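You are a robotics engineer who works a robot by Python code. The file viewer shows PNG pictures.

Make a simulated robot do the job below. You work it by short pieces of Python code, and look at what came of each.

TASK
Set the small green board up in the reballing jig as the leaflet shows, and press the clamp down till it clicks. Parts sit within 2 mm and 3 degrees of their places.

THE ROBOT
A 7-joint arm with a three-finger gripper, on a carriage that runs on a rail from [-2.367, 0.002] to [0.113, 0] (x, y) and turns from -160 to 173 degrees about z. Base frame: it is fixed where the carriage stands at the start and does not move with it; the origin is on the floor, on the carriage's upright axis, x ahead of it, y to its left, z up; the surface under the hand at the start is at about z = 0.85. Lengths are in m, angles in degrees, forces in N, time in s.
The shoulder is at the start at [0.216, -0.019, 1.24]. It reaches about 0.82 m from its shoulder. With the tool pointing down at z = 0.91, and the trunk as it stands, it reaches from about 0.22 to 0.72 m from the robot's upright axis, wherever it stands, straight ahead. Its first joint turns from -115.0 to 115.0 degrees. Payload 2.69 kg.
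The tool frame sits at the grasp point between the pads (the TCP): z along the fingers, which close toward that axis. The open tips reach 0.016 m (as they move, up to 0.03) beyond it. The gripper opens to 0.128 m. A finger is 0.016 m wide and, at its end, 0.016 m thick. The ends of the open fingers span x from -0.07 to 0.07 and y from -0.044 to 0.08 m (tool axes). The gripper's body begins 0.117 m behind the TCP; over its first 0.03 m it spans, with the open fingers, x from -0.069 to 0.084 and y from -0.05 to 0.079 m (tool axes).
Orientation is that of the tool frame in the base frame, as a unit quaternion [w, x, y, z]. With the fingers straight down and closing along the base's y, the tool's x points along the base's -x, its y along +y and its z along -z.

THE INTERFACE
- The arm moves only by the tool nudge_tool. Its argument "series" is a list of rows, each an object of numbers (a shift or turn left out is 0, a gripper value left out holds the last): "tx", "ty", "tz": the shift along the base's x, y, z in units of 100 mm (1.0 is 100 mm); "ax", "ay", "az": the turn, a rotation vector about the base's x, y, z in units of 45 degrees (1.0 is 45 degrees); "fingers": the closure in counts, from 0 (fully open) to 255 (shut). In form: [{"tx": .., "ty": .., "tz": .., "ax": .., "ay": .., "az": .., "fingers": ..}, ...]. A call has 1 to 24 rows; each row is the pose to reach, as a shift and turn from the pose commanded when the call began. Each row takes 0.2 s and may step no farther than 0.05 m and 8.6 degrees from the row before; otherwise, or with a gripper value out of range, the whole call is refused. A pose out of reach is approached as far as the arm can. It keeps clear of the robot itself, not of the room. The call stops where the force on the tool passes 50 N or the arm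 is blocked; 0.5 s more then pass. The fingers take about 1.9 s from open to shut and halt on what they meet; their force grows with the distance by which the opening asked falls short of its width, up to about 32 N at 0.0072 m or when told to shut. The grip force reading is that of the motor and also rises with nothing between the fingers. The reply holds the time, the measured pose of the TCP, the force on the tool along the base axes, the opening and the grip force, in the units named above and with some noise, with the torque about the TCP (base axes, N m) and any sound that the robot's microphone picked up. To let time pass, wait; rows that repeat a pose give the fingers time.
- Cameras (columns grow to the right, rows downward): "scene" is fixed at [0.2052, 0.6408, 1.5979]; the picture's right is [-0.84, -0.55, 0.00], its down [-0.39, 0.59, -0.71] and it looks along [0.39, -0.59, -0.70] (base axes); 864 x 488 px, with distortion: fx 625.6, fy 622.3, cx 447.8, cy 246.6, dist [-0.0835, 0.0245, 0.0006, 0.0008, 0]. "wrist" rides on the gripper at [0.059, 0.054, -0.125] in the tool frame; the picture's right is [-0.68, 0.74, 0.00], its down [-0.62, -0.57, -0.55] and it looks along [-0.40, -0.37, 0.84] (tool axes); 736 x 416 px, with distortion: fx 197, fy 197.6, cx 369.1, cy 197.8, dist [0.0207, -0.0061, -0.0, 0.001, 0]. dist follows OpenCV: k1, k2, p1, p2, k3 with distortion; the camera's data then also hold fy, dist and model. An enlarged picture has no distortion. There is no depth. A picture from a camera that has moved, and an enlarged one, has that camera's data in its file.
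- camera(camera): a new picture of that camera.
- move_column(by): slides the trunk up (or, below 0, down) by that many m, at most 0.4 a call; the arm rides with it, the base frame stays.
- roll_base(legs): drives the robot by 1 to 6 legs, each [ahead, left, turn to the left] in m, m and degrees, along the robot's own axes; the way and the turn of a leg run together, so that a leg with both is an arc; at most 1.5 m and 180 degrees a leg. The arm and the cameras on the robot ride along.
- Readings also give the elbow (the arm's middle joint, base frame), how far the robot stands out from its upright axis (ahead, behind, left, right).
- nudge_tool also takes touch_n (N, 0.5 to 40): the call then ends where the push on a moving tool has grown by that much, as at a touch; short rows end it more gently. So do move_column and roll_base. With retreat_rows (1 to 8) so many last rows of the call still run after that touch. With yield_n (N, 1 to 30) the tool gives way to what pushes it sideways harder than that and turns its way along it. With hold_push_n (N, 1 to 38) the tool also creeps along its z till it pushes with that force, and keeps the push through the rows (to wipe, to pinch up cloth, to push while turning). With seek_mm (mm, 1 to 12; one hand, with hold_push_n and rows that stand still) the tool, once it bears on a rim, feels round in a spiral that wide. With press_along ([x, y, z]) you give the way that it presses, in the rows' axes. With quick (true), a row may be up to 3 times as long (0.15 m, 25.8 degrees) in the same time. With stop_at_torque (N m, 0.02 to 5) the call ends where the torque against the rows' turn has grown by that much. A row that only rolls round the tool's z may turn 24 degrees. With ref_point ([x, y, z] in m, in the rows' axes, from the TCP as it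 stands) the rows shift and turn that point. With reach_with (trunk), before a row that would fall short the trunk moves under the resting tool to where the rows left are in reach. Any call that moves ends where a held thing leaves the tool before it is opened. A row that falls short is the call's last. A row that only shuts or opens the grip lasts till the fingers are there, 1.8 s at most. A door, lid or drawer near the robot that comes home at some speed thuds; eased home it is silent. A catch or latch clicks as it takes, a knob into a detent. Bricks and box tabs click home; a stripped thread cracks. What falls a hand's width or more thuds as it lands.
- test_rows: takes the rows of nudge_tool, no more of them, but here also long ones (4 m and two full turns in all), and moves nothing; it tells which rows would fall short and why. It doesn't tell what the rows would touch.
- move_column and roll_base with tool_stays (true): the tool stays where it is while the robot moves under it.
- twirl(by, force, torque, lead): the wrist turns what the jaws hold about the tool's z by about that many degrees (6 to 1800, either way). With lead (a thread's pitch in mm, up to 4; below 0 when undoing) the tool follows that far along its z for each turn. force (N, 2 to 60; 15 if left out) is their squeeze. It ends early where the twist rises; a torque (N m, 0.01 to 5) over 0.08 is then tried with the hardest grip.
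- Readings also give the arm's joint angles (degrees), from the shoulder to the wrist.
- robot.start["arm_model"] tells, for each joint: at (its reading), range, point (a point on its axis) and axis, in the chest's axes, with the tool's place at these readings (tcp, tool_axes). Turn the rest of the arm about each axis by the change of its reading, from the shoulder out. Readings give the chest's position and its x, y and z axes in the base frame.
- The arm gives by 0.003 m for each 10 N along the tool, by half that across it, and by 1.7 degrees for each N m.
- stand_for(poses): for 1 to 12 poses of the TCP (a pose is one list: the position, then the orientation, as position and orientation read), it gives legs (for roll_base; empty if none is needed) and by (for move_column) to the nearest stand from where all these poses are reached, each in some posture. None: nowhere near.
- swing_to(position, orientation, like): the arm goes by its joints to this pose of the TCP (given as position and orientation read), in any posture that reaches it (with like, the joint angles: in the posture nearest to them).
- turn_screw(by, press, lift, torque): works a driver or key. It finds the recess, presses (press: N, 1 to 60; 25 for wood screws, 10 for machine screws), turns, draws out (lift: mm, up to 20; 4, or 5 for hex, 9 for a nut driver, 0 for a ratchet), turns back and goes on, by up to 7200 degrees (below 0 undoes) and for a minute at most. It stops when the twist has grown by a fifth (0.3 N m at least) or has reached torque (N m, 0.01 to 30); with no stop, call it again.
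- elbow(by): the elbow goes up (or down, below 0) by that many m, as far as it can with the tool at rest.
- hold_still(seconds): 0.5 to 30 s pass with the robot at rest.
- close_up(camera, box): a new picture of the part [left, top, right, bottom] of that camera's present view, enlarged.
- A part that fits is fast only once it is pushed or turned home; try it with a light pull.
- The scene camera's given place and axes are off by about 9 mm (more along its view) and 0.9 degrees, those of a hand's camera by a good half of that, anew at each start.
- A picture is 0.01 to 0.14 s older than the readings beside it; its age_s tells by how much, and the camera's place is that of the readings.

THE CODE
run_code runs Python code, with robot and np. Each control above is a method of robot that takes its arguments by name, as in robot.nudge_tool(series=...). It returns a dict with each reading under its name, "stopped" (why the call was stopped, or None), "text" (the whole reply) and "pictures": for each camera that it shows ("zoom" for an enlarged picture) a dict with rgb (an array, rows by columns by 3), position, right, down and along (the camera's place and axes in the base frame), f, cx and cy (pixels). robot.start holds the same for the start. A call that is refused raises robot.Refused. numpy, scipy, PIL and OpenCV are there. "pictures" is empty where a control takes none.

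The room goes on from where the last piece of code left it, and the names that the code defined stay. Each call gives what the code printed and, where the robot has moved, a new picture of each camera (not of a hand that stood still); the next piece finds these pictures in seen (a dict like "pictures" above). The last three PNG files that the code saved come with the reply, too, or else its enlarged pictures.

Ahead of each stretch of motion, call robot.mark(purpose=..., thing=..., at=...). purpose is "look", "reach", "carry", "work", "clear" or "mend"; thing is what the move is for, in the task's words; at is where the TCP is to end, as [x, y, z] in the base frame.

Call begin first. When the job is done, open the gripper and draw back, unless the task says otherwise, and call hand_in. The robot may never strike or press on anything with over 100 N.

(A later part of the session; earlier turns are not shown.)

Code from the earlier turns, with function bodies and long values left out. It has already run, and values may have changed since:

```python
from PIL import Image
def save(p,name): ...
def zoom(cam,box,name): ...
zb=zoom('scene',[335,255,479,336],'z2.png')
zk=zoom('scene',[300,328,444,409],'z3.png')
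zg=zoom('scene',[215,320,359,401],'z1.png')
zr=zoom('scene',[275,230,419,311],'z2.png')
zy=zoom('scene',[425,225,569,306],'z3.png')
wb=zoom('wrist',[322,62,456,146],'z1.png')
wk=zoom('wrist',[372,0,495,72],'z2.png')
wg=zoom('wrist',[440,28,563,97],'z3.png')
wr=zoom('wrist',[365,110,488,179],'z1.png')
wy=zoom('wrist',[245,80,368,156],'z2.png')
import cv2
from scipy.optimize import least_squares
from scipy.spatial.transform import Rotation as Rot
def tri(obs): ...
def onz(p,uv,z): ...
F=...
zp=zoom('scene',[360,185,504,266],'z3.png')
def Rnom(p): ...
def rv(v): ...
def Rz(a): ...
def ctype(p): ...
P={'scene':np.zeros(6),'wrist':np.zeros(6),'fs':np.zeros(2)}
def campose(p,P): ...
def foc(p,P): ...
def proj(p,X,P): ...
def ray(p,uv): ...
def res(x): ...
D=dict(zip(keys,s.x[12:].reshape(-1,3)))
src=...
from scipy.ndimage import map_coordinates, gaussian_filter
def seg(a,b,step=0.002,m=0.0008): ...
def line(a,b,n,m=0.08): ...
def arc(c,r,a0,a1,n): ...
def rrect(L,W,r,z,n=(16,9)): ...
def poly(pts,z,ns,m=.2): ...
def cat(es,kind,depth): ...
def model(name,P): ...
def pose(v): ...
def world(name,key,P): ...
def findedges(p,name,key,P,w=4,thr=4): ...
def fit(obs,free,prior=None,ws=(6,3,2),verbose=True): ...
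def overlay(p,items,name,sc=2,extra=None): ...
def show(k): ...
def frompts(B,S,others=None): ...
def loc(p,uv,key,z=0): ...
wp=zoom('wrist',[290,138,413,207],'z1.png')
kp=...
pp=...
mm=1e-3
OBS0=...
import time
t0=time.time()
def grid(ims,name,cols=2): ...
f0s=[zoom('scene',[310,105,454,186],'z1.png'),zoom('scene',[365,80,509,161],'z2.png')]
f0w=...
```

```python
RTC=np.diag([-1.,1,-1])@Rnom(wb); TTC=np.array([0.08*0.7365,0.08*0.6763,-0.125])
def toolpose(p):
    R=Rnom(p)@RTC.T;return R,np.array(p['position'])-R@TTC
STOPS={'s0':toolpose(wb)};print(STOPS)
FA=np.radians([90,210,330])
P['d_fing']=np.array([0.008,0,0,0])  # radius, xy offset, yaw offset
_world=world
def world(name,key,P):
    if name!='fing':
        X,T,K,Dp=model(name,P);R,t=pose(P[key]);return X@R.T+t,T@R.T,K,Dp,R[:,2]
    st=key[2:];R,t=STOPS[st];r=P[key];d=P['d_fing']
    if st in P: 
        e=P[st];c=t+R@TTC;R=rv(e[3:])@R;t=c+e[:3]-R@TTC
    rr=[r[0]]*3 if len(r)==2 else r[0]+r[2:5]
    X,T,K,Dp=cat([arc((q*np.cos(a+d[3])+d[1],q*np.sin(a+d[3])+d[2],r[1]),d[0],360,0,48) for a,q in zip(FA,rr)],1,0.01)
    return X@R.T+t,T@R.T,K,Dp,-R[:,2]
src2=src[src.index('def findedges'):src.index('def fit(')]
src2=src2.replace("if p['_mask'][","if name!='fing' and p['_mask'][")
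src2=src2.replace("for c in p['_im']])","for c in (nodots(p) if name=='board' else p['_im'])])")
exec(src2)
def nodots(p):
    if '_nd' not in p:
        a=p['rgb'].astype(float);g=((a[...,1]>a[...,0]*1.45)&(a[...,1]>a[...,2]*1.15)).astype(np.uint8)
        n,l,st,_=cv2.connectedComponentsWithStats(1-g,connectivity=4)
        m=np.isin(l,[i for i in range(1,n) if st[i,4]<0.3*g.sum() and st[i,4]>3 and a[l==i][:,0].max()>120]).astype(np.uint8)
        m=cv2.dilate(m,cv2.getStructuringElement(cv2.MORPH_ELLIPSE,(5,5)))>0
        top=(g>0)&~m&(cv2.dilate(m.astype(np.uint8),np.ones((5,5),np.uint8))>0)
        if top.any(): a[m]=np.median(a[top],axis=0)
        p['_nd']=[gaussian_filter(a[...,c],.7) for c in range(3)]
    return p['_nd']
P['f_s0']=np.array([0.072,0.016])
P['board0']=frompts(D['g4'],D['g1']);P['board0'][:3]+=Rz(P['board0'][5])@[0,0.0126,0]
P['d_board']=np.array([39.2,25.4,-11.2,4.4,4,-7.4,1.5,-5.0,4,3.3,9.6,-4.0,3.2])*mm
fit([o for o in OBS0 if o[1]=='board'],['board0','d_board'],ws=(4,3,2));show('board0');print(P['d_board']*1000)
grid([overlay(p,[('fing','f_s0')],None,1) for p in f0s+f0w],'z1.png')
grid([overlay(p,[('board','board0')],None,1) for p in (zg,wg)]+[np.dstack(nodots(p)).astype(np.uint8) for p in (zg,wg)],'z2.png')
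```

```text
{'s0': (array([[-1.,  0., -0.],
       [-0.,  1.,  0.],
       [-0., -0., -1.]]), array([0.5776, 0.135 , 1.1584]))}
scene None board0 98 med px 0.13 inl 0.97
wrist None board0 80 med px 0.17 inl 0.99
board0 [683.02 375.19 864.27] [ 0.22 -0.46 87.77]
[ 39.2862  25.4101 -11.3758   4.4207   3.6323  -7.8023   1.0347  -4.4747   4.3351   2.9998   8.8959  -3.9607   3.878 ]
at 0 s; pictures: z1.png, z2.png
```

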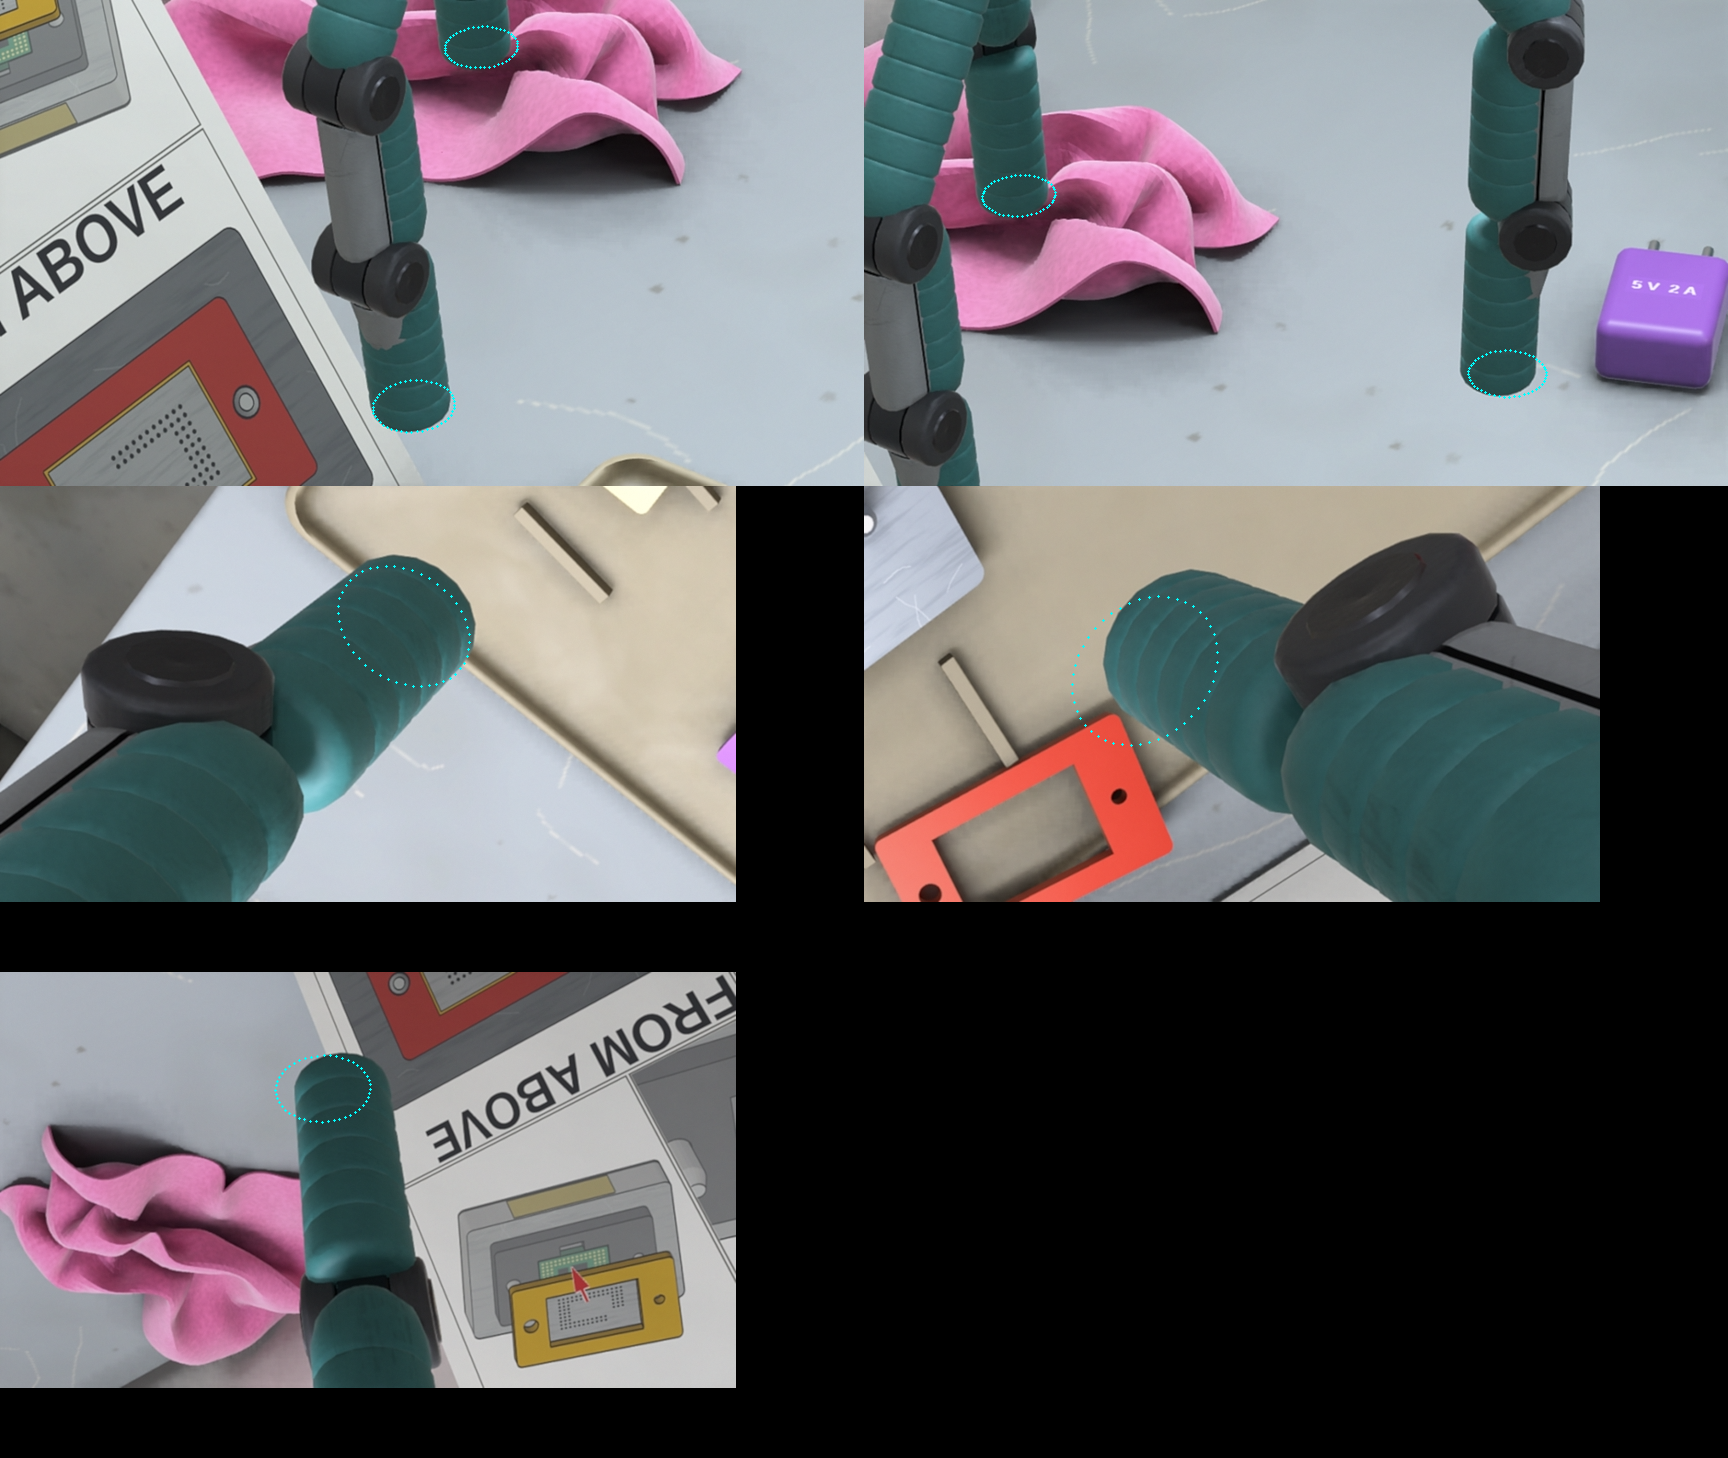

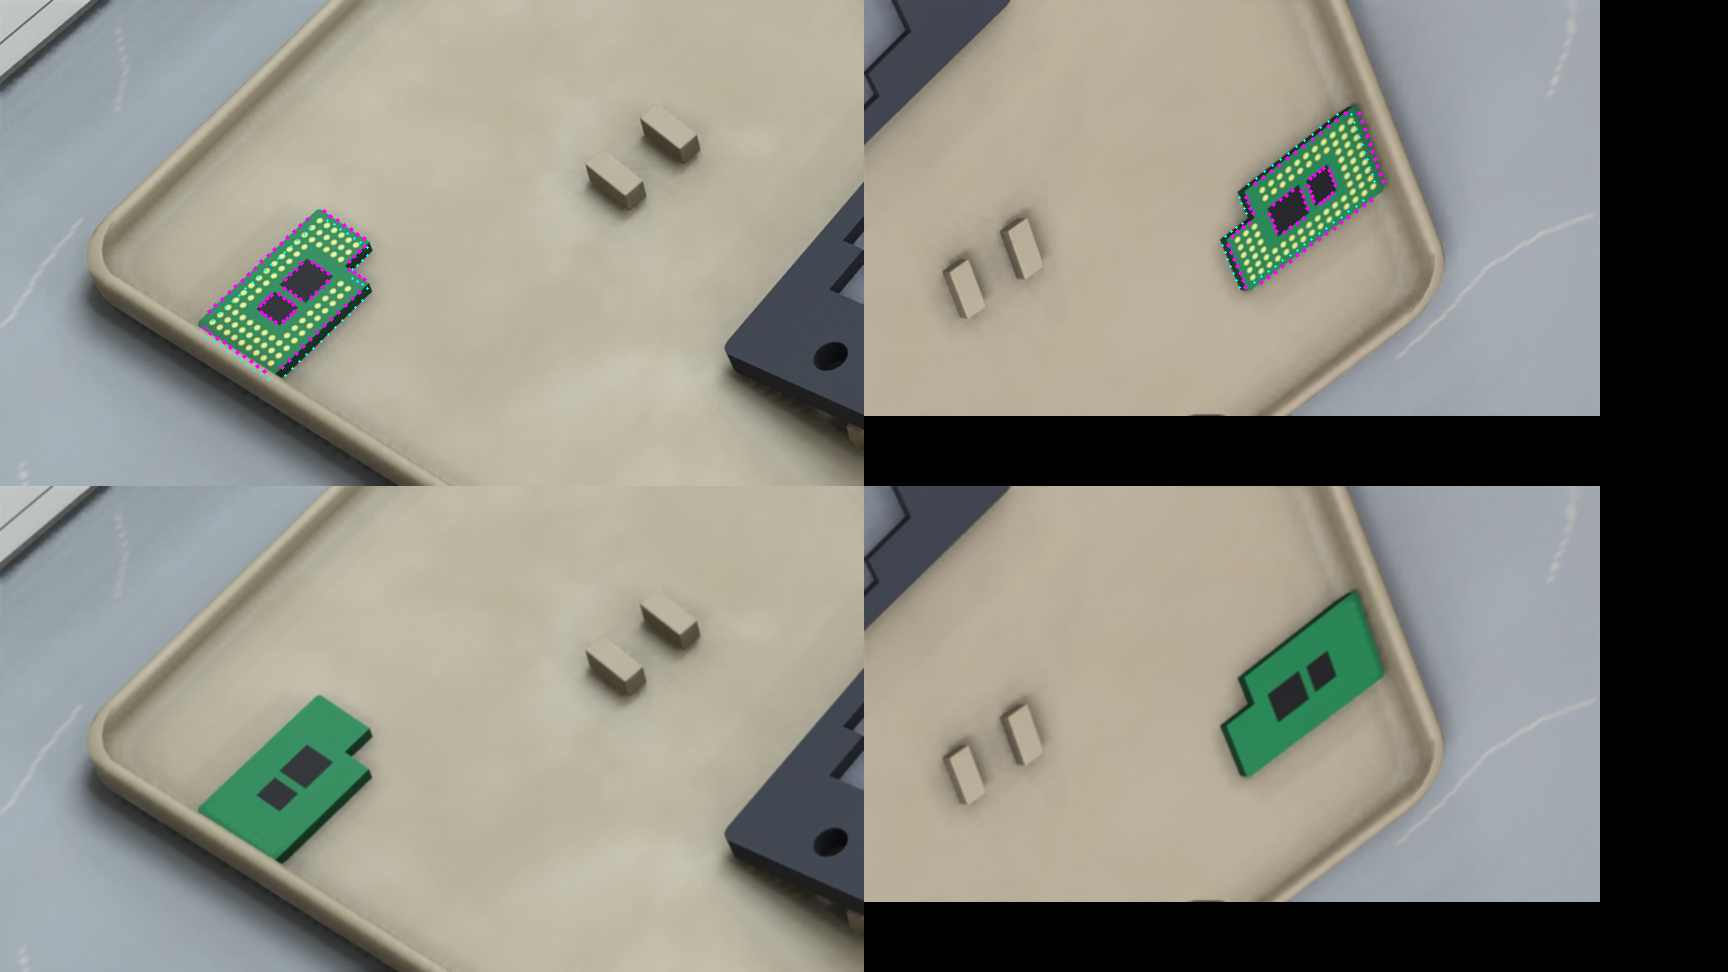

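```python
def tips(st,P):
    X=world('fing','f_'+st,P)[0];return X.reshape(3,-1,3).mean(1)
FT=[(f0s[0],0,(410,405)),(f0s[0],1,(475,48)),(f0s[1],2,(634,371)),(f0w[0],2,(410,128)),(f0w[1],0,(312,158)),(f0w[2],1,(342,114))]
names=['base','holder','board','clamp','stencil','purple']
def camprior(Q):
    return list(Q['scene'][:3]/0.007)+list(Q['scene'][3:]/np.radians(.7))+list(Q['wrist'][:3]/0.004)+list(Q['wrist'][3:]/np.radians(.4))+list(Q['fs']/0.002)
def level(Q,ks): return [a/np.radians(.02) for k in ks for a in Q[k][3:5]]
def ptfit(obs,free,extra):
    tg=[(p,n,k,proj(p,world(n,k,P)[0][::7],P)) for p,n,k in obs]
    sz=np.cumsum([0]+[len(P[k]) for k in free]);x0=np.concatenate([P[k] for k in free])
    def un(x):
        Q=dict(P)
        for i,k in enumerate(free):Q[k]=x[sz[i]:sz[i+1]]
        return Q
    def rs(x):
        Q=un(x);return np.concatenate([(proj(p,world(n,k,Q)[0][::7],Q)-uv).ravel()/2 for p,n,k,uv in tg]+[extra(Q)])
    s=least_squares(rs,x0,x_scale='jac');P.update({k:v.copy() for k,v in un(s.x).items()})
ptfit(OBS0,['scene','wrist']+[n+'0' for n in names],lambda Q:np.r_[np.concatenate([(proj(p,tips('s0',Q)[i],Q)[0]-uv) for p,i,uv in FT]),camprior(Q)])
print([ (proj(p,tips('s0',P)[i],P)[0]-uv).round(1) for p,i,uv in FT])
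OBSF=[(p,'fing','f_s0') for p in f0s+f0w]
def prior0(Q): return camprior(Q)+level(Q,['base0','purple0','board0'])+[(Q['f_s0'][0]-0.072)/0.0001,(Q['f_s0'][1]-0.016)/0.0003]+list(Q['d_fing'][1:]/1e-5)
t0=time.time()
sd=fit(OBS0+OBSF,['scene','wrist','fs','f_s0','d_fing']+[n+'0' for n in names]+['d_'+n for n in names],prior0,ws=(5,3,2))
print(time.time()-t0)
for k in ['scene','wrist']+[n+'0' for n in names]: show(k);print('   sd',sd[k][:3]*1000,np.degrees(sd[k][3:]))
print(P['fs'],P['f_s0'],P['d_fing'])
for n in names: print(n,P['d_'+n]*1000)
grid([overlay(p,[('fing','f_s0')],None,1) for p in f0s+f0w],'z1.png')
```

```text
[array([-1.7,  0.4]), array([-2.2, -0.8]), array([3.4, 0.3]), array([0.1, 0.1]), array([0. , 0.3]), array([-0.6, -0.6])]
scene None base0 104 med px 0.07 inl 1.00
wrist None base0 82 med px 0.06 inl 1.00
scene None holder0 170 med px 0.07 inl 1.00
wrist None holder0 119 med px 0.07 inl 0.98
scene None board0 97 med px 0.10 inl 0.97
wrist None board0 80 med px 0.08 inl 0.99
scene None clamp0 158 med px 0.07 inl 1.00
wrist None clamp0 113 med px 0.11 inl 0.99
scene None stencil0 130 med px 0.05 inl 1.00
wrist None stencil0 76 med px 0.06 inl 1.00
scene None purple0 156 med px 0.06 inl 1.00
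wrist None purple0 69 med px 0.15 inl 1.00
scene None f_s0 46 med px 0.31 inl 1.00
scene None f_s0 45 med px 0.33 inl 0.91
wrist None f_s0 21 med px 0.20 inl 0.86
wrist None f_s0 20 med px 0.35 inl 0.75
wrist None f_s0 22 med px 0.15 inl 1.00
20.684942483901978
scene [ 1.36 -2.24 -9.25] [-1.11  0.32  1.15]
   sd [0.305  0.3916 1.6466] [0.0234 0.0234 0.0131]
wrist [-1.75  2.08  3.34] [-0.22 -0.04  0.22]
   sd [0.0833 0.1851 0.3536] [0.0255 0.0269 0.0113]
base0 [586.27 160.87 868.87] [-0.    0.   84.45]
   sd [0.145  0.1933 0.5777] [0.0185 0.0192 0.0245]
holder0 [561.9  289.7  865.34] [-0.09 12.33 90.26]
   sd [0.135  0.2739 0.5778] [0.0452 0.0767 0.0273]
board0 [687.28 375.59 856.76] [ 0.    0.   87.38]
   sd [0.2461 0.3886 0.62  ] [0.0198 0.0199 0.0917]
clamp0 [714.53 174.7  866.79] [  -0.02   -9.36 -101.6 ]
   sd [0.2908 0.2217 0.6164] [0.0704 0.1229 0.044 ]
stencil0 [492.46  40.96 865.04] [   0.2     1.44 -175.56]
   sd [0.1927 0.2655 0.5867] [0.1525 0.0644 0.0506]
purple0 [644.11  10.93 863.82] [  0.     0.   -86.06]
   sd [0.2341 0.3562 0.6489] [0.0197 0.0195 0.0312]
[ 0.0019 -0.0023] [0.072 0.016] [ 0.0076 -0.      0.     -0.    ]
base [120.0798  80.0617   4.3061  71.8895  20.9721   2.32     0.8031]
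holder [ 91.9718  53.964    3.1561   7.0206  71.9005   4.1679   2.6537 -20.3346  20.3341 -13.3598  13.3265 -11.956    4.9474  -6.9227   6.9334 -19.9655  19.9096]
board [ 40.0738  26.0638 -11.6666   4.6315   3.6538  -8.005    0.9894  -4.5703   4.4044   2.9897   8.9913  -4.0663   3.9172]
clamp [91.9818 54.0661  3.3426  7.9136 71.8388  4.1055  2.6062 53.7189 35.7971]
stencil [92.095  54.2843  3.2618  4.0011 71.9492  4.1094  2.5972 51.901  33.9623]
purple [92.031  54.0669  3.3269  3.9875 71.9075  4.0966  2.594  51.9611 33.9385]
at 0 s; pictures: z1.png
```

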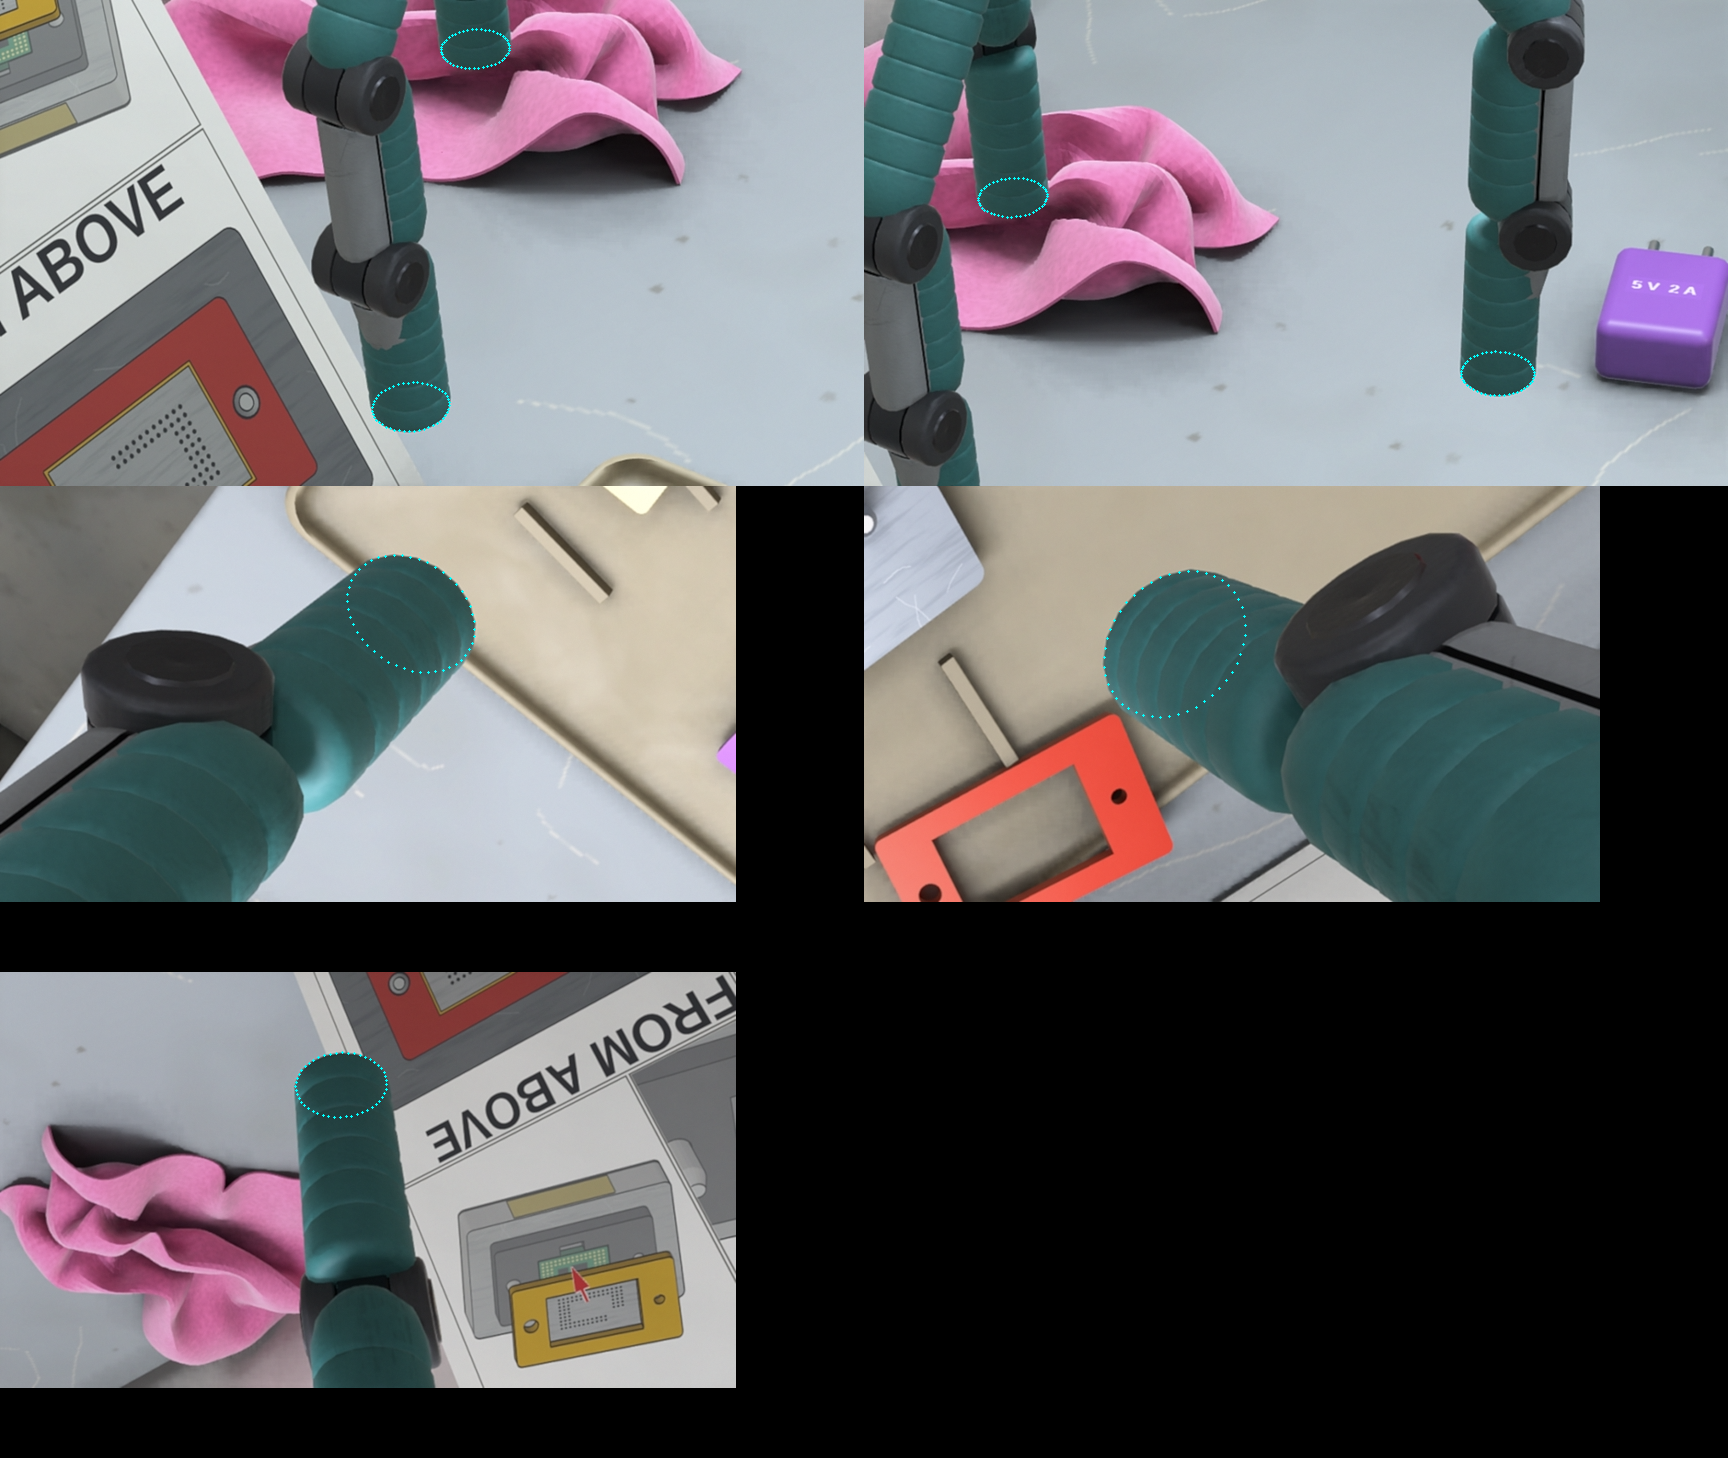

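```python
R0=np.diag([-1.,1,-1])
def quat(R): q=Rot.from_matrix(R).as_quat();return [q[3],q[0],q[1],q[2]]
def grasp(key,ang,fi,off,zt,ext):
    # finger fi points along angle ang (deg) in the part's frame; TCP offset off (part frame), tips at zt below the top face
    R,t=pose(P[key]) if isinstance(key,str) else key
    base_ang=[90,330,210][fi]
    return R@Rz(np.radians(ang-base_ang))@R0, t+R@np.array([off[0],off[1],ext-zt])
for k in ['ra1','ra2','rb1','rb2','ka1','ka2','ya1','ya2']: print(k,tri(F[k]))
print('rail ends near clamp',[onz(wr,uv,0.860) for uv in [(211,264),(222,257),(350,162),(362,155)]])
print('holder rails',[onz(zk,uv,0.860) for uv in [(346,382),(511,428),(494,447)]])
print('stencil rail',[onz(zy,uv,0.860) for uv in [(244,185),(255,177)]])
zl=zoom('scene',[60,30,400,350],'z1.png')
wl=robot.close_up(camera='wrist',box=[360,90,736,360])['pictures']['zoom'];save(wl,'z1.png')
Rb,tb=pose(P['base0'])
G={'holder':grasp('holder0',90,2,(0,0.01167),0.003,0.028),'holderP':grasp((Rb,tb+[0,0,.007]),90,2,(0,0.01167),0.003,0.028),
'board':grasp('board0',180,1,(-0.004,0),0.003,0.03),'stencil':grasp('stencil0',-90,0,(0,-0.01167),0.003,0.028),'stencilP':grasp((Rb,tb+[0,0,.011]),-90,0,(0,-0.01167),0.003,0.028),
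'clamp':grasp('clamp0',-90,2,(0,-0.01167),0.004,0.028),'clampP':grasp((Rb,tb+[0,0,.019]),-90,2,(0,-0.01167),0.004,0.028)}
poses=[[float(x) for x in list(t)+quat(R)] for R,t in G.values()]
for k,p in zip(G,poses): print(k,np.round(p,4),robot.stand_for(poses=[p])['text'])
print(robot.stand_for(poses=poses)['text'])
```

```text
ra1 (array([0.6416, 0.1302, 0.8588]), [np.float64(0.00020346902183028824), np.float64(0.00020346902183016388)])
ra2 (array([0.6423, 0.1349, 0.8593]), [np.float64(6.830444778542757e-06), np.float64(6.830444778448407e-06)])
rb1 (array([0.6456, 0.19  , 0.8591]), [np.float64(0.00010547418272694917), np.float64(0.00010547418272697904)])
rb2 (array([0.6465, 0.1945, 0.8595]), [np.float64(1.5853906618645045e-05), np.float64(1.585390661871324e-05)])
ka1 (array([0.5152, 0.2853, 0.8591]), [np.float64(0.00021893467405732247), np.float64(0.000218934674057342)])
ka2 (array([0.5147, 0.292 , 0.8604]), [np.float64(0.00019790311235003277), np.float64(0.00019790311234997219)])
ya1 (array([ 0.5501, -0.0145,  0.8605]), [np.float64(0.00042416321223275434), np.float64(0.0004241632122329815)])
ya2 (array([ 0.5088, -0.0174,  0.8589]), [np.float64(3.096064881715343e-05), np.float64(3.096064881719364e-05)])
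rail ends near clamp [array([0.6859, 0.1273, 0.86  ]), array([0.6865, 0.132 , 0.86  ]), array([0.6894, 0.1867, 0.86  ]), array([0.6903, 0.1912, 0.86  ])]
holder rails [array([0.5495, 0.3358, 0.86  ]), array([0.5101, 0.3254, 0.86  ]), array([0.5105, 0.3313, 0.86  ])]
stencil rail [array([0.5554, 0.0394, 0.86  ]), array([0.5544, 0.0352, 0.86  ])]
holder [ 0.5558  0.2897  0.8923 -0.1036  0.2552  0.9609 -0.0284] legs: [[0.1105, -0.0001, 0.0]]
by: 0.0
holderP [ 0.5747  0.162   0.9009 -0.      0.3052  0.9523 -0.    ] legs: []
by: 0.0
board [ 0.6871  0.3716  0.8838 -0.      0.5197  0.8544  0.    ] legs: [[0.1105, -0.0001, 0.0], [0.0, 0.0, 30.0]]
by: -0.1
stencil [ 0.4922  0.0525  0.8901 -0.0124 -0.0387  0.9992  0.0023] legs: []
by: 0.0
stencilP [ 0.5979  0.1597  0.9049 -0.      0.7405  0.6721 -0.    ] legs: []
by: 0.0
clamp [0.6993 0.1771 0.8886 0.0763 0.3539 0.9317 0.0288] legs: [[0.076, -0.0001, 0.0]]
by: 0.0
clampP [ 0.5979  0.1597  0.9119  0.      0.9523 -0.3052 -0.    ] legs: []
by: 0.0
legs: [[0.1105, -0.0001, 0.0], [0.0, 0.0, 15.0]]
by: 0.0
at 0 s; pictures: scene, wrist, z1.png
```

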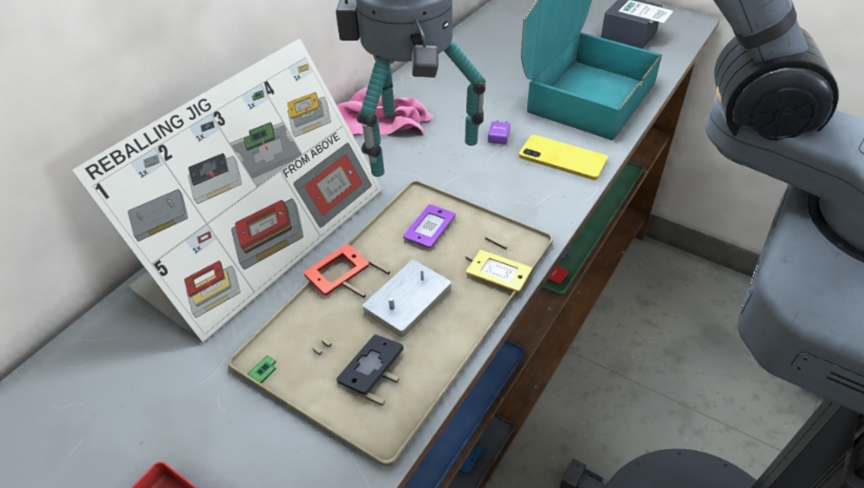

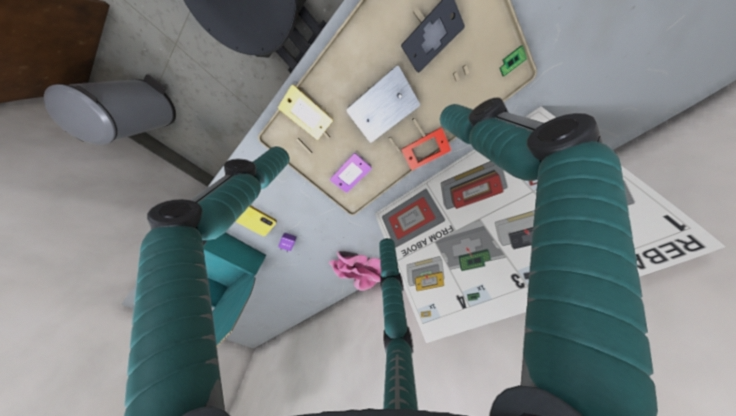

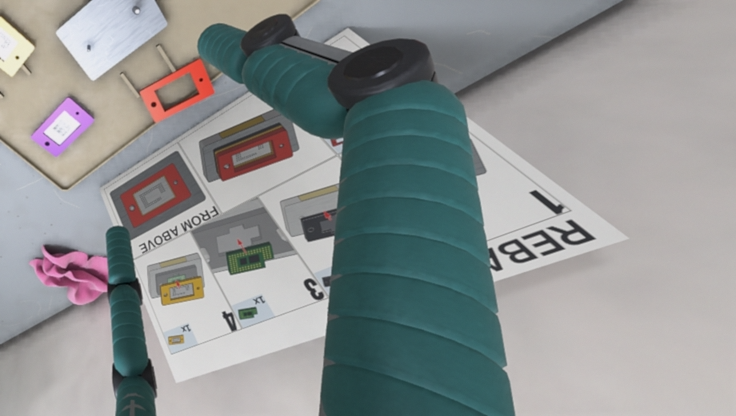

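```python
LF=np.array([tri([(zl,a),(wl,b)])[0] for a,b in [((124,213),(628,238)),((472,22),(176,383)),((593,245),(100,188)),((326,470),(349,27))]]);print(LF)
assert LF[:,2].max()<1.12
robot.mark(purpose='reach',thing='black holder plate of the jig',at=[float(x) for x in G['holder'][1]])
r=robot.roll_base(legs=[[0.1105,0,0],[0,0,15]]);print(r['text'])
```

```text
[[ 0.9495  0.3801  1.1138]
 [ 0.9165 -0.033   1.1175]
 [ 0.7697 -0.0226  0.8645]
 [ 0.7977  0.3891  0.8576]]
time_s: 2.4
position: [0.6335, 0.2767, 1.1584]
orientation: [0.0, -0.126, 0.992, 0.0]
ft_force: [-0.9, 0.5, 0.0]
moment: [0.01, -0.03, -0.04]
width: 0.1279
grasp_force: 0.0
joint angles: [6.9, -29.8, 27.4, 86.0, -22.2, 78.6, 0.7]
elbow: [0.4555, 0.1391, 1.498]
trunk travel left (down, up): [-0.877, 0.113]
robot x, y, heading: [0.1126, -0.0037, 14.6]
stands out: [0.656, 2.63, 0.804, 0.219]
chest position: [0.11, 0.0012, 1.2611]
chest axes: [[0.9671, 0.2543, 0.0], [-0.2543, 0.9671, -0.0003], [-0.0001, 0.0003, 1.0]]
at 2 s; pictures: scene, wrist
```

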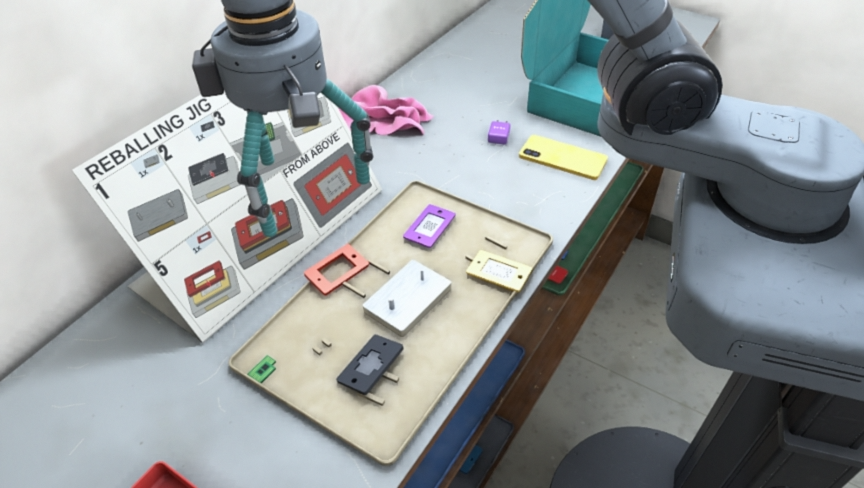

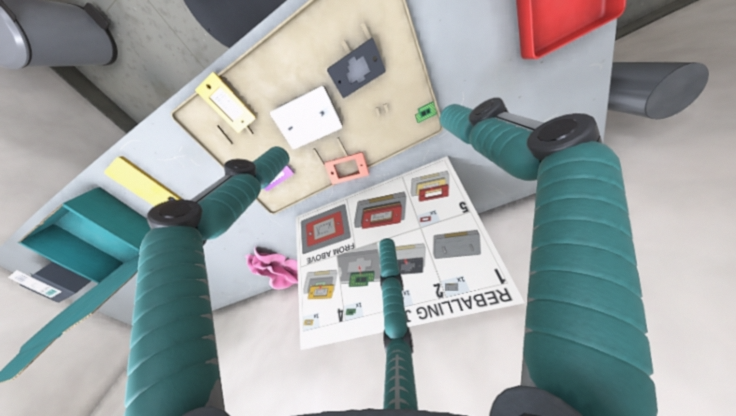

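```python
def projraw(p,X):
    R,o=campose(p,P);Y=(np.atleast_2d(X)-o)@R;x,y=Y[:,0]/Y[:,2],Y[:,1]/Y[:,2];k1,k2,p1,p2,k3=p['dist'];r2=np.minimum(x*x+y*y,5);k=1+k1*r2+k2*r2*r2
    return np.c_[p['cx']+p['f']*(x*k+2*p1*x*y+p2*(r2+2*x*x)),p['cy']+p['fy']*(y*k+p1*(r2+2*y*y)+2*p2*x*y)]
RAW={}
def newstop(st):
    for c in ('scene','wrist'): RAW[c]=robot.camera(camera=c)['pictures'][c]
    STOPS[st]=toolpose(RAW['wrist']);P[st]=np.zeros(6);RAW['st']=st
    R,t=STOPS[st];print('stop',st,(t*1000).round(2),np.degrees(Rot.from_matrix(R@R0).as_rotvec()).round(2))
def shot(cam,X,m=4):
    p=RAW[cam];H,W=p['rgb'].shape[:2];uv=projraw(p,X);lo=uv.min(0)-m;hi=uv.max(0)+m
    lo=np.maximum(lo,0);hi=np.minimum(hi,[W,H])
    if (hi-lo).min()<8: return None
    c=(lo+hi)/2;w=max(hi[0]-lo[0],(hi[1]-lo[1])*W/H,W/6);h=w*H/W
    c=np.clip(c,[w/2,h/2],[W-w/2,H-h/2])
    z=robot.close_up(camera=cam,box=[int(round(v)) for v in (c[0]-w/2,c[1]-h/2,c[0]+w/2,c[1]+h/2)])['pictures']['zoom'];z['stop']=RAW['st'];return z
def shots(cam,items):
    o=[]
    for n,k in items:
        z=shot(cam,world(n,k,P)[0])
        if z is not None:o.append((z,n,k))
    return o
def fshots(st,cams=('scene','wrist')):
    X=world('fing','f_'+st,P)[0].reshape(3,-1,3);o=[]
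    for c in cams:
        uv=projraw(RAW[c],X.reshape(-1,3));H,W=RAW[c]['rgb'].shape[:2]
        if (np.ptp(uv,axis=0)/[W,H]).max()<0.21: o.append((shot(c,X.reshape(-1,3)),'fing','f_'+st))
        else: o+=[(shot(c,x),'fing','f_'+st) for x in X]
    return o
def ovs(obs,name,cols=2): grid([overlay(p,[(n,k)],None,1) for p,n,k in obs],name,cols)
newstop('s1');P['f_s1']=P['f_s0'].copy()
OBS1=shots('wrist',[(n,n+'0') for n in names[:5]]);OBSF1=fshots('s1',['scene'])
fit(OBS1,['s1'],ws=(6,3,2));show('s1')
ovs(OBS1+OBSF1,'z1.png')
```

```text
stop s1 [ 633.4   277.09 1158.98] [-0.1  -0.   14.77]
wrist s1 base0 98 med px 0.25 inl 1.00
wrist s1 holder0 95 med px 0.13 inl 0.98
wrist s1 board0 48 med px 0.40 inl 1.00
wrist s1 clamp0 98 med px 0.09 inl 0.99
wrist s1 stencil0 127 med px 0.19 inl 1.00
s1 [ 2.79 -0.48 -0.26] [ 0.17  0.15 -0.04]
at 2 s; pictures: z1.png
```

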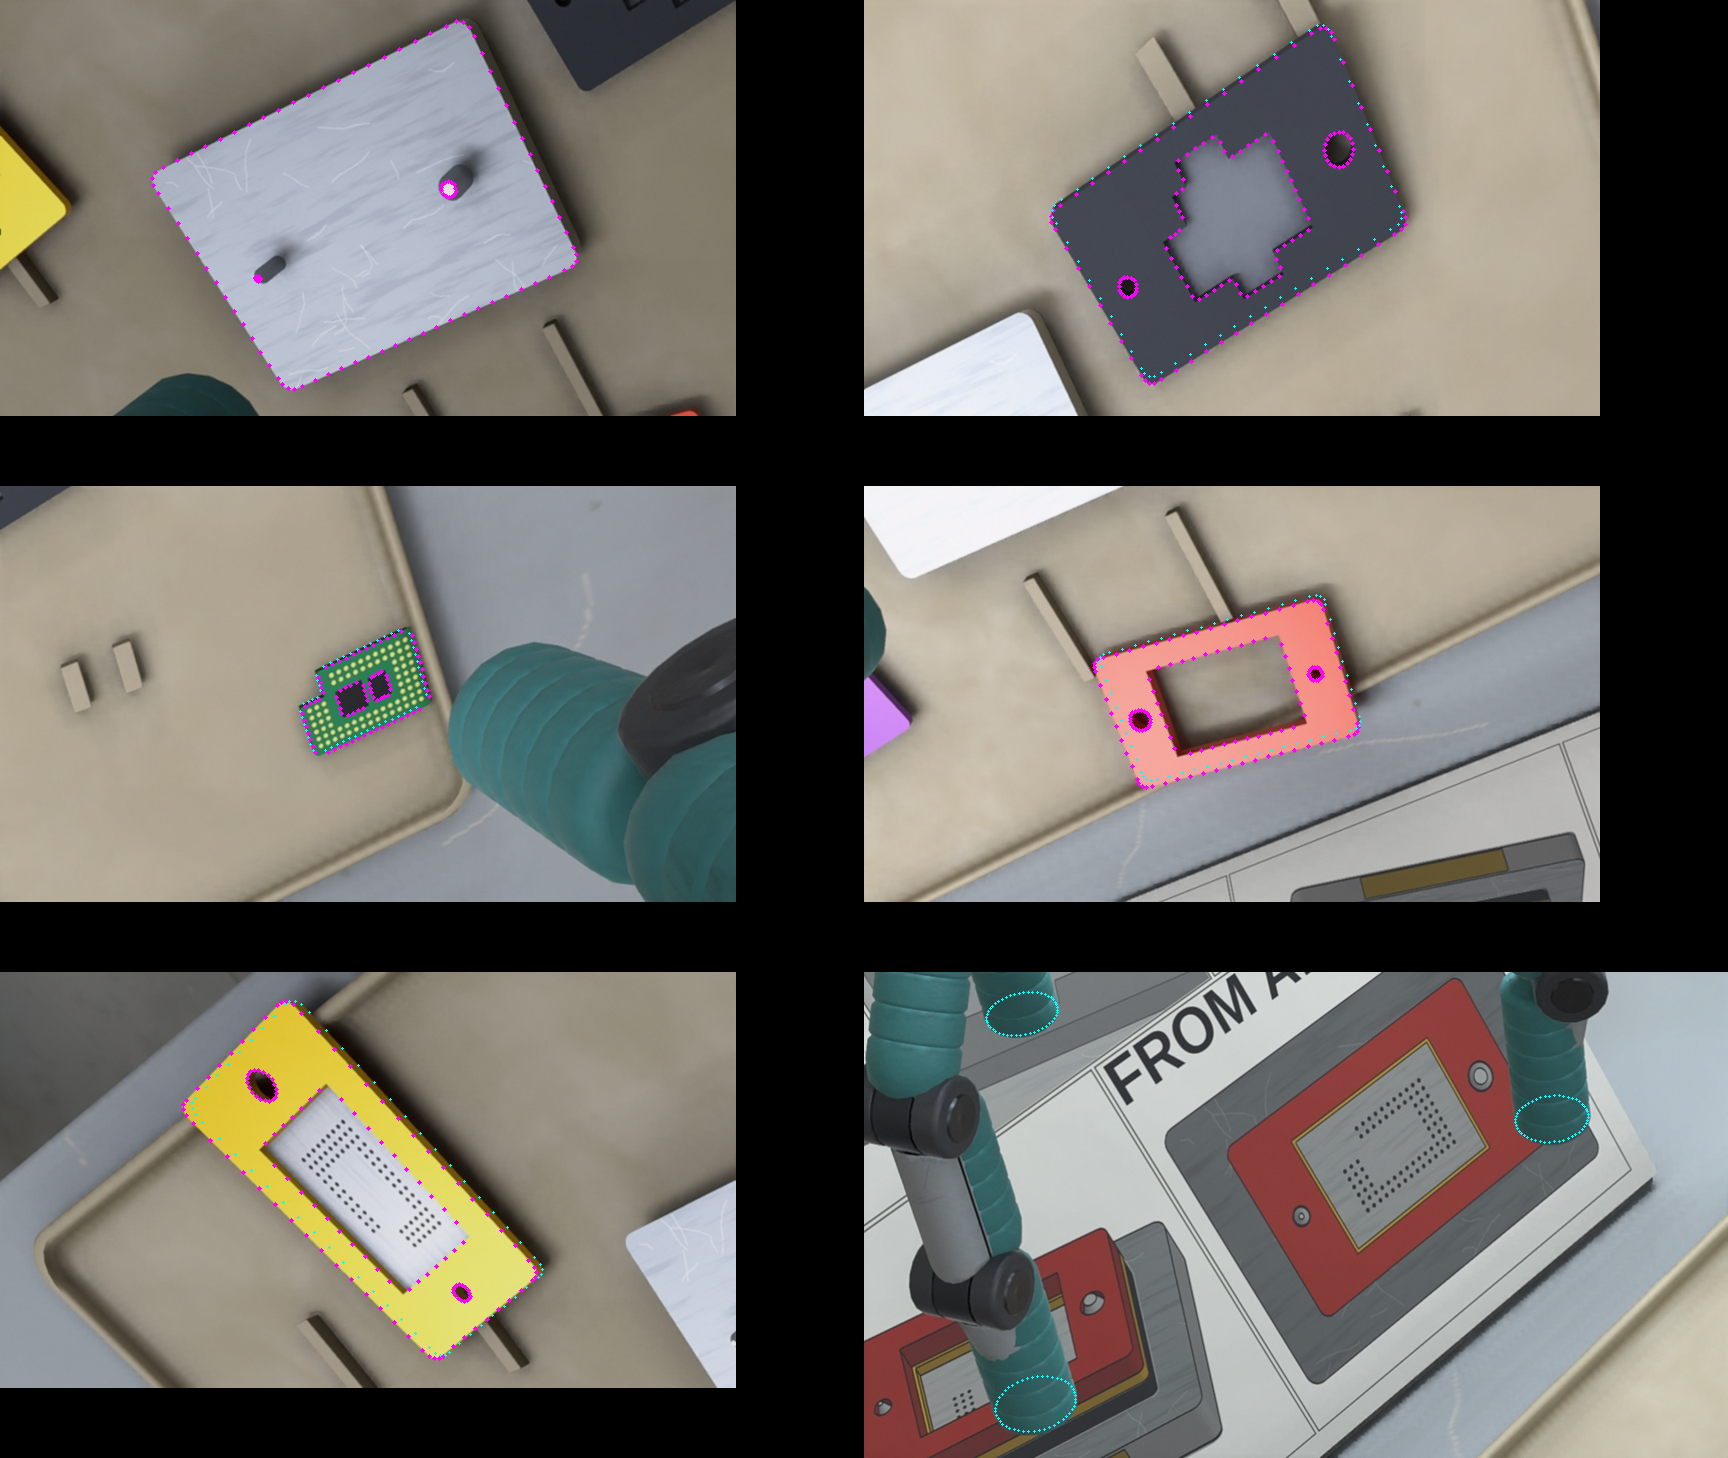

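```python
for o in OBS0+OBSF: o[0]['stop']='s0'
P['s0']=np.zeros(6)
for n in ['holder','clamp','stencil','purple']: P['d_'+n][[0,1,4]]=[.092,.054,.072]
P['d_base'][[0,1,3]]=[.12,.08,.072];P['d_board'][:2]=[.04,.026]
def stopprior(Q,sts): return [a for s in sts for a in list(Q[s][:3]/0.0007)+list(Q[s][3:]/np.radians(.08))]
sd=fit(OBS0+OBSF+OBS1+OBSF1,['scene','wrist','fs','s0','s1']+[n+'0' for n in names],lambda Q:camprior(Q)+level(Q,['base0','purple0','board0'])+stopprior(Q,['s0','s1']),ws=(3,2),verbose=False)
for k in ['scene','wrist','s0','s1']+[n+'0' for n in names]: show(k)
print(P['fs'])
def now(st=None):
    st=st or RAW['st'];R,t=STOPS[st];e=P[st];c=t+R@TTC;R=rv(e[3:])@R;return R,c+e[:3]-R@TTC
def row(cur,R,t,f=None):
    d=(t-cur[1])*10;a=np.degrees(Rot.from_matrix(R@cur[0].T).as_rotvec())/45
    o=dict(tx=d[0],ty=d[1],tz=d[2],ax=a[0],ay=a[1],az=a[2])
    if f is not None:o['fingers']=f
    return {k:float(v) for k,v in o.items()}
def bez(pts,u):
    pts=[np.array(p,float) for p in pts]
    while len(pts)>1: pts=[a+(b-a)*u for a,b in zip(pts,pts[1:])]
    return pts[0]
def ease(u): return .35*u+.65*u*u*(3-2*u)
def path(cur,tgt,n,via=(),f=None,turn=(0,1),fspan=(0,.8)):
    w=Rot.from_matrix(tgt[0]@cur[0].T).as_rotvec();rows=[]
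    for i in range(1,n+1):
        u=i/n;a=ease(np.clip((u-turn[0])/(turn[1]-turn[0]),0,1))
        ff=None if f is None else round(f[0]+(f[1]-f[0])*np.clip((u-fspan[0])/(fspan[1]-fspan[0]),0,1))
        rows.append(row(cur,rv(w*a)@cur[0],bez([cur[1]]+list(via)+[tgt[1]],ease(u)),ff))
    return rows
L=lambda v:[float(x) for x in v]
Rg,tg=grasp('holder0',90,2,(0,0.01167),0.003,0.028);up=-Rg[:,2]
cur=now();rows=path(cur,(Rg,tg+up*.03),11,via=[tg+up*.1],f=(0,76),turn=(0,.85))
print(robot.test_rows(series=rows)['text'])
```

```text
scene [  2.45  -2.01 -10.07] [-1.09  0.31  1.11]
wrist [-1.78  2.09  3.18] [-0.22 -0.03  0.22]
s0 [-0.88 -0.12  0.3 ] [-0.04  0.01  0.04]
s1 [ 0.95  0.09 -0.35] [0.03 0.04 0.  ]
base0 [585.44 160.47 869.19] [-0.01 -0.   84.51]
holder0 [560.96 289.29 865.62] [-0.1  12.41 90.31]
board0 [686.18 375.21 857.03] [ 0.01 -0.   87.43]
clamp0 [713.67 174.37 867.02] [   0.03   -9.47 -101.52]
stencil0 [491.74  40.62 865.47] [  -0.16    1.42 -175.5 ]
purple0 [643.36  10.66 864.21] [  0.01   0.   -86.  ]
[ 0.0028 -0.0014]
every row is in reach
at 2 s; pictures: scene, wrist
```

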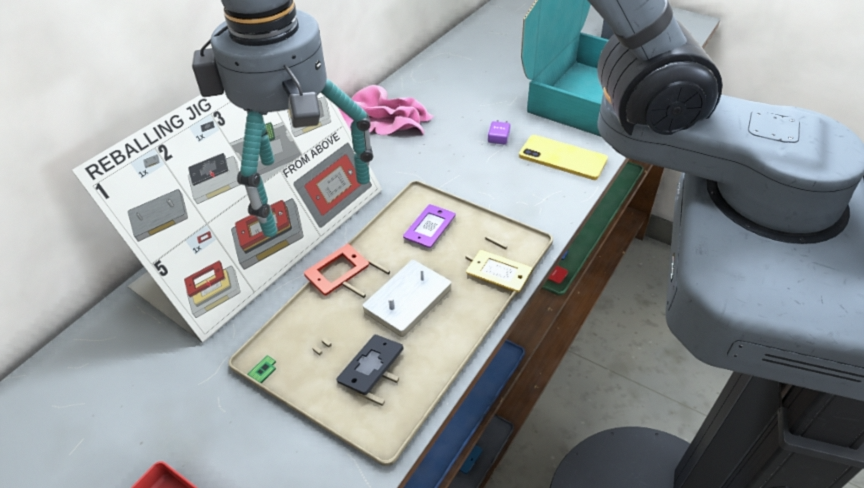

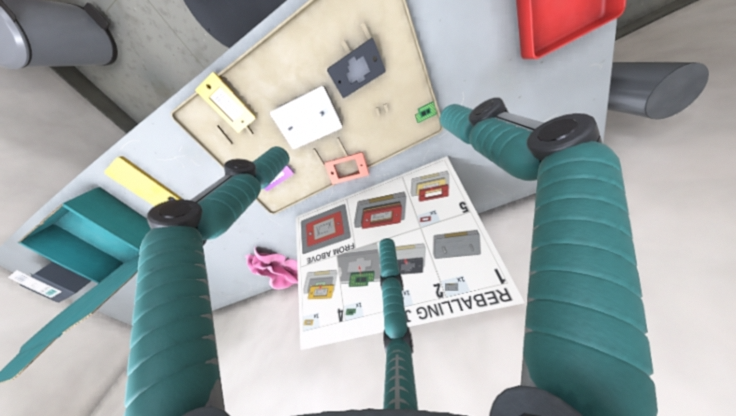

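```python
r=robot.nudge_tool(series=rows);print(r['text'])
CMD=(Rg,tg+up*.03);print(CMD[1]*1000,np.degrees(Rot.from_matrix(Rg@R0).as_rotvec()))
newstop('s2');P['f_s2']=np.array([r['width']/2+.008,0.026])
OBS2=shots('wrist',[(n,n+'0') for n in ['base','holder','board','clamp','stencil']]);OBSF2=fshots('s2')
ovs(OBS2,'z1.png');ovs(OBSF2,'z2.png')
```

```text
time_s: 5.2
position: [0.5595, 0.2882, 0.9212]
orientation: [-0.103, 0.253, 0.962, -0.029]
ft_force: [-0.2, -0.3, 0.1]
moment: [-0.02, 0.01, 0.02]
width: 0.0891
grasp_force: 0.1
joint angles: [4.6, -29.6, 55.7, 100.0, 3.2, 40.3, 46.8]
elbow: [0.5214, 0.2042, 1.3929]
joints allow a turn about the tool's z of: [130.0, -220.0]
trunk travel left (down, up): [-0.877, 0.113]
robot x, y, heading: [0.1126, -0.0037, 14.7]
stands out: [0.618, 2.629, 0.804, 0.218]
chest position: [0.11, 0.0008, 1.2611]
chest axes: [[0.967, 0.2546, 0.0001], [-0.2546, 0.967, 0.0], [-0.0001, 0.0, 1.0]]
[561.3828 289.3215 921.8445] [ -3.3127  12.1    -29.5711]
stop s2 [559.32 288.27 921.67] [ -3.38  12.02 -29.26]
at 5 s; pictures: scene, wrist, z1.png, z2.png
```

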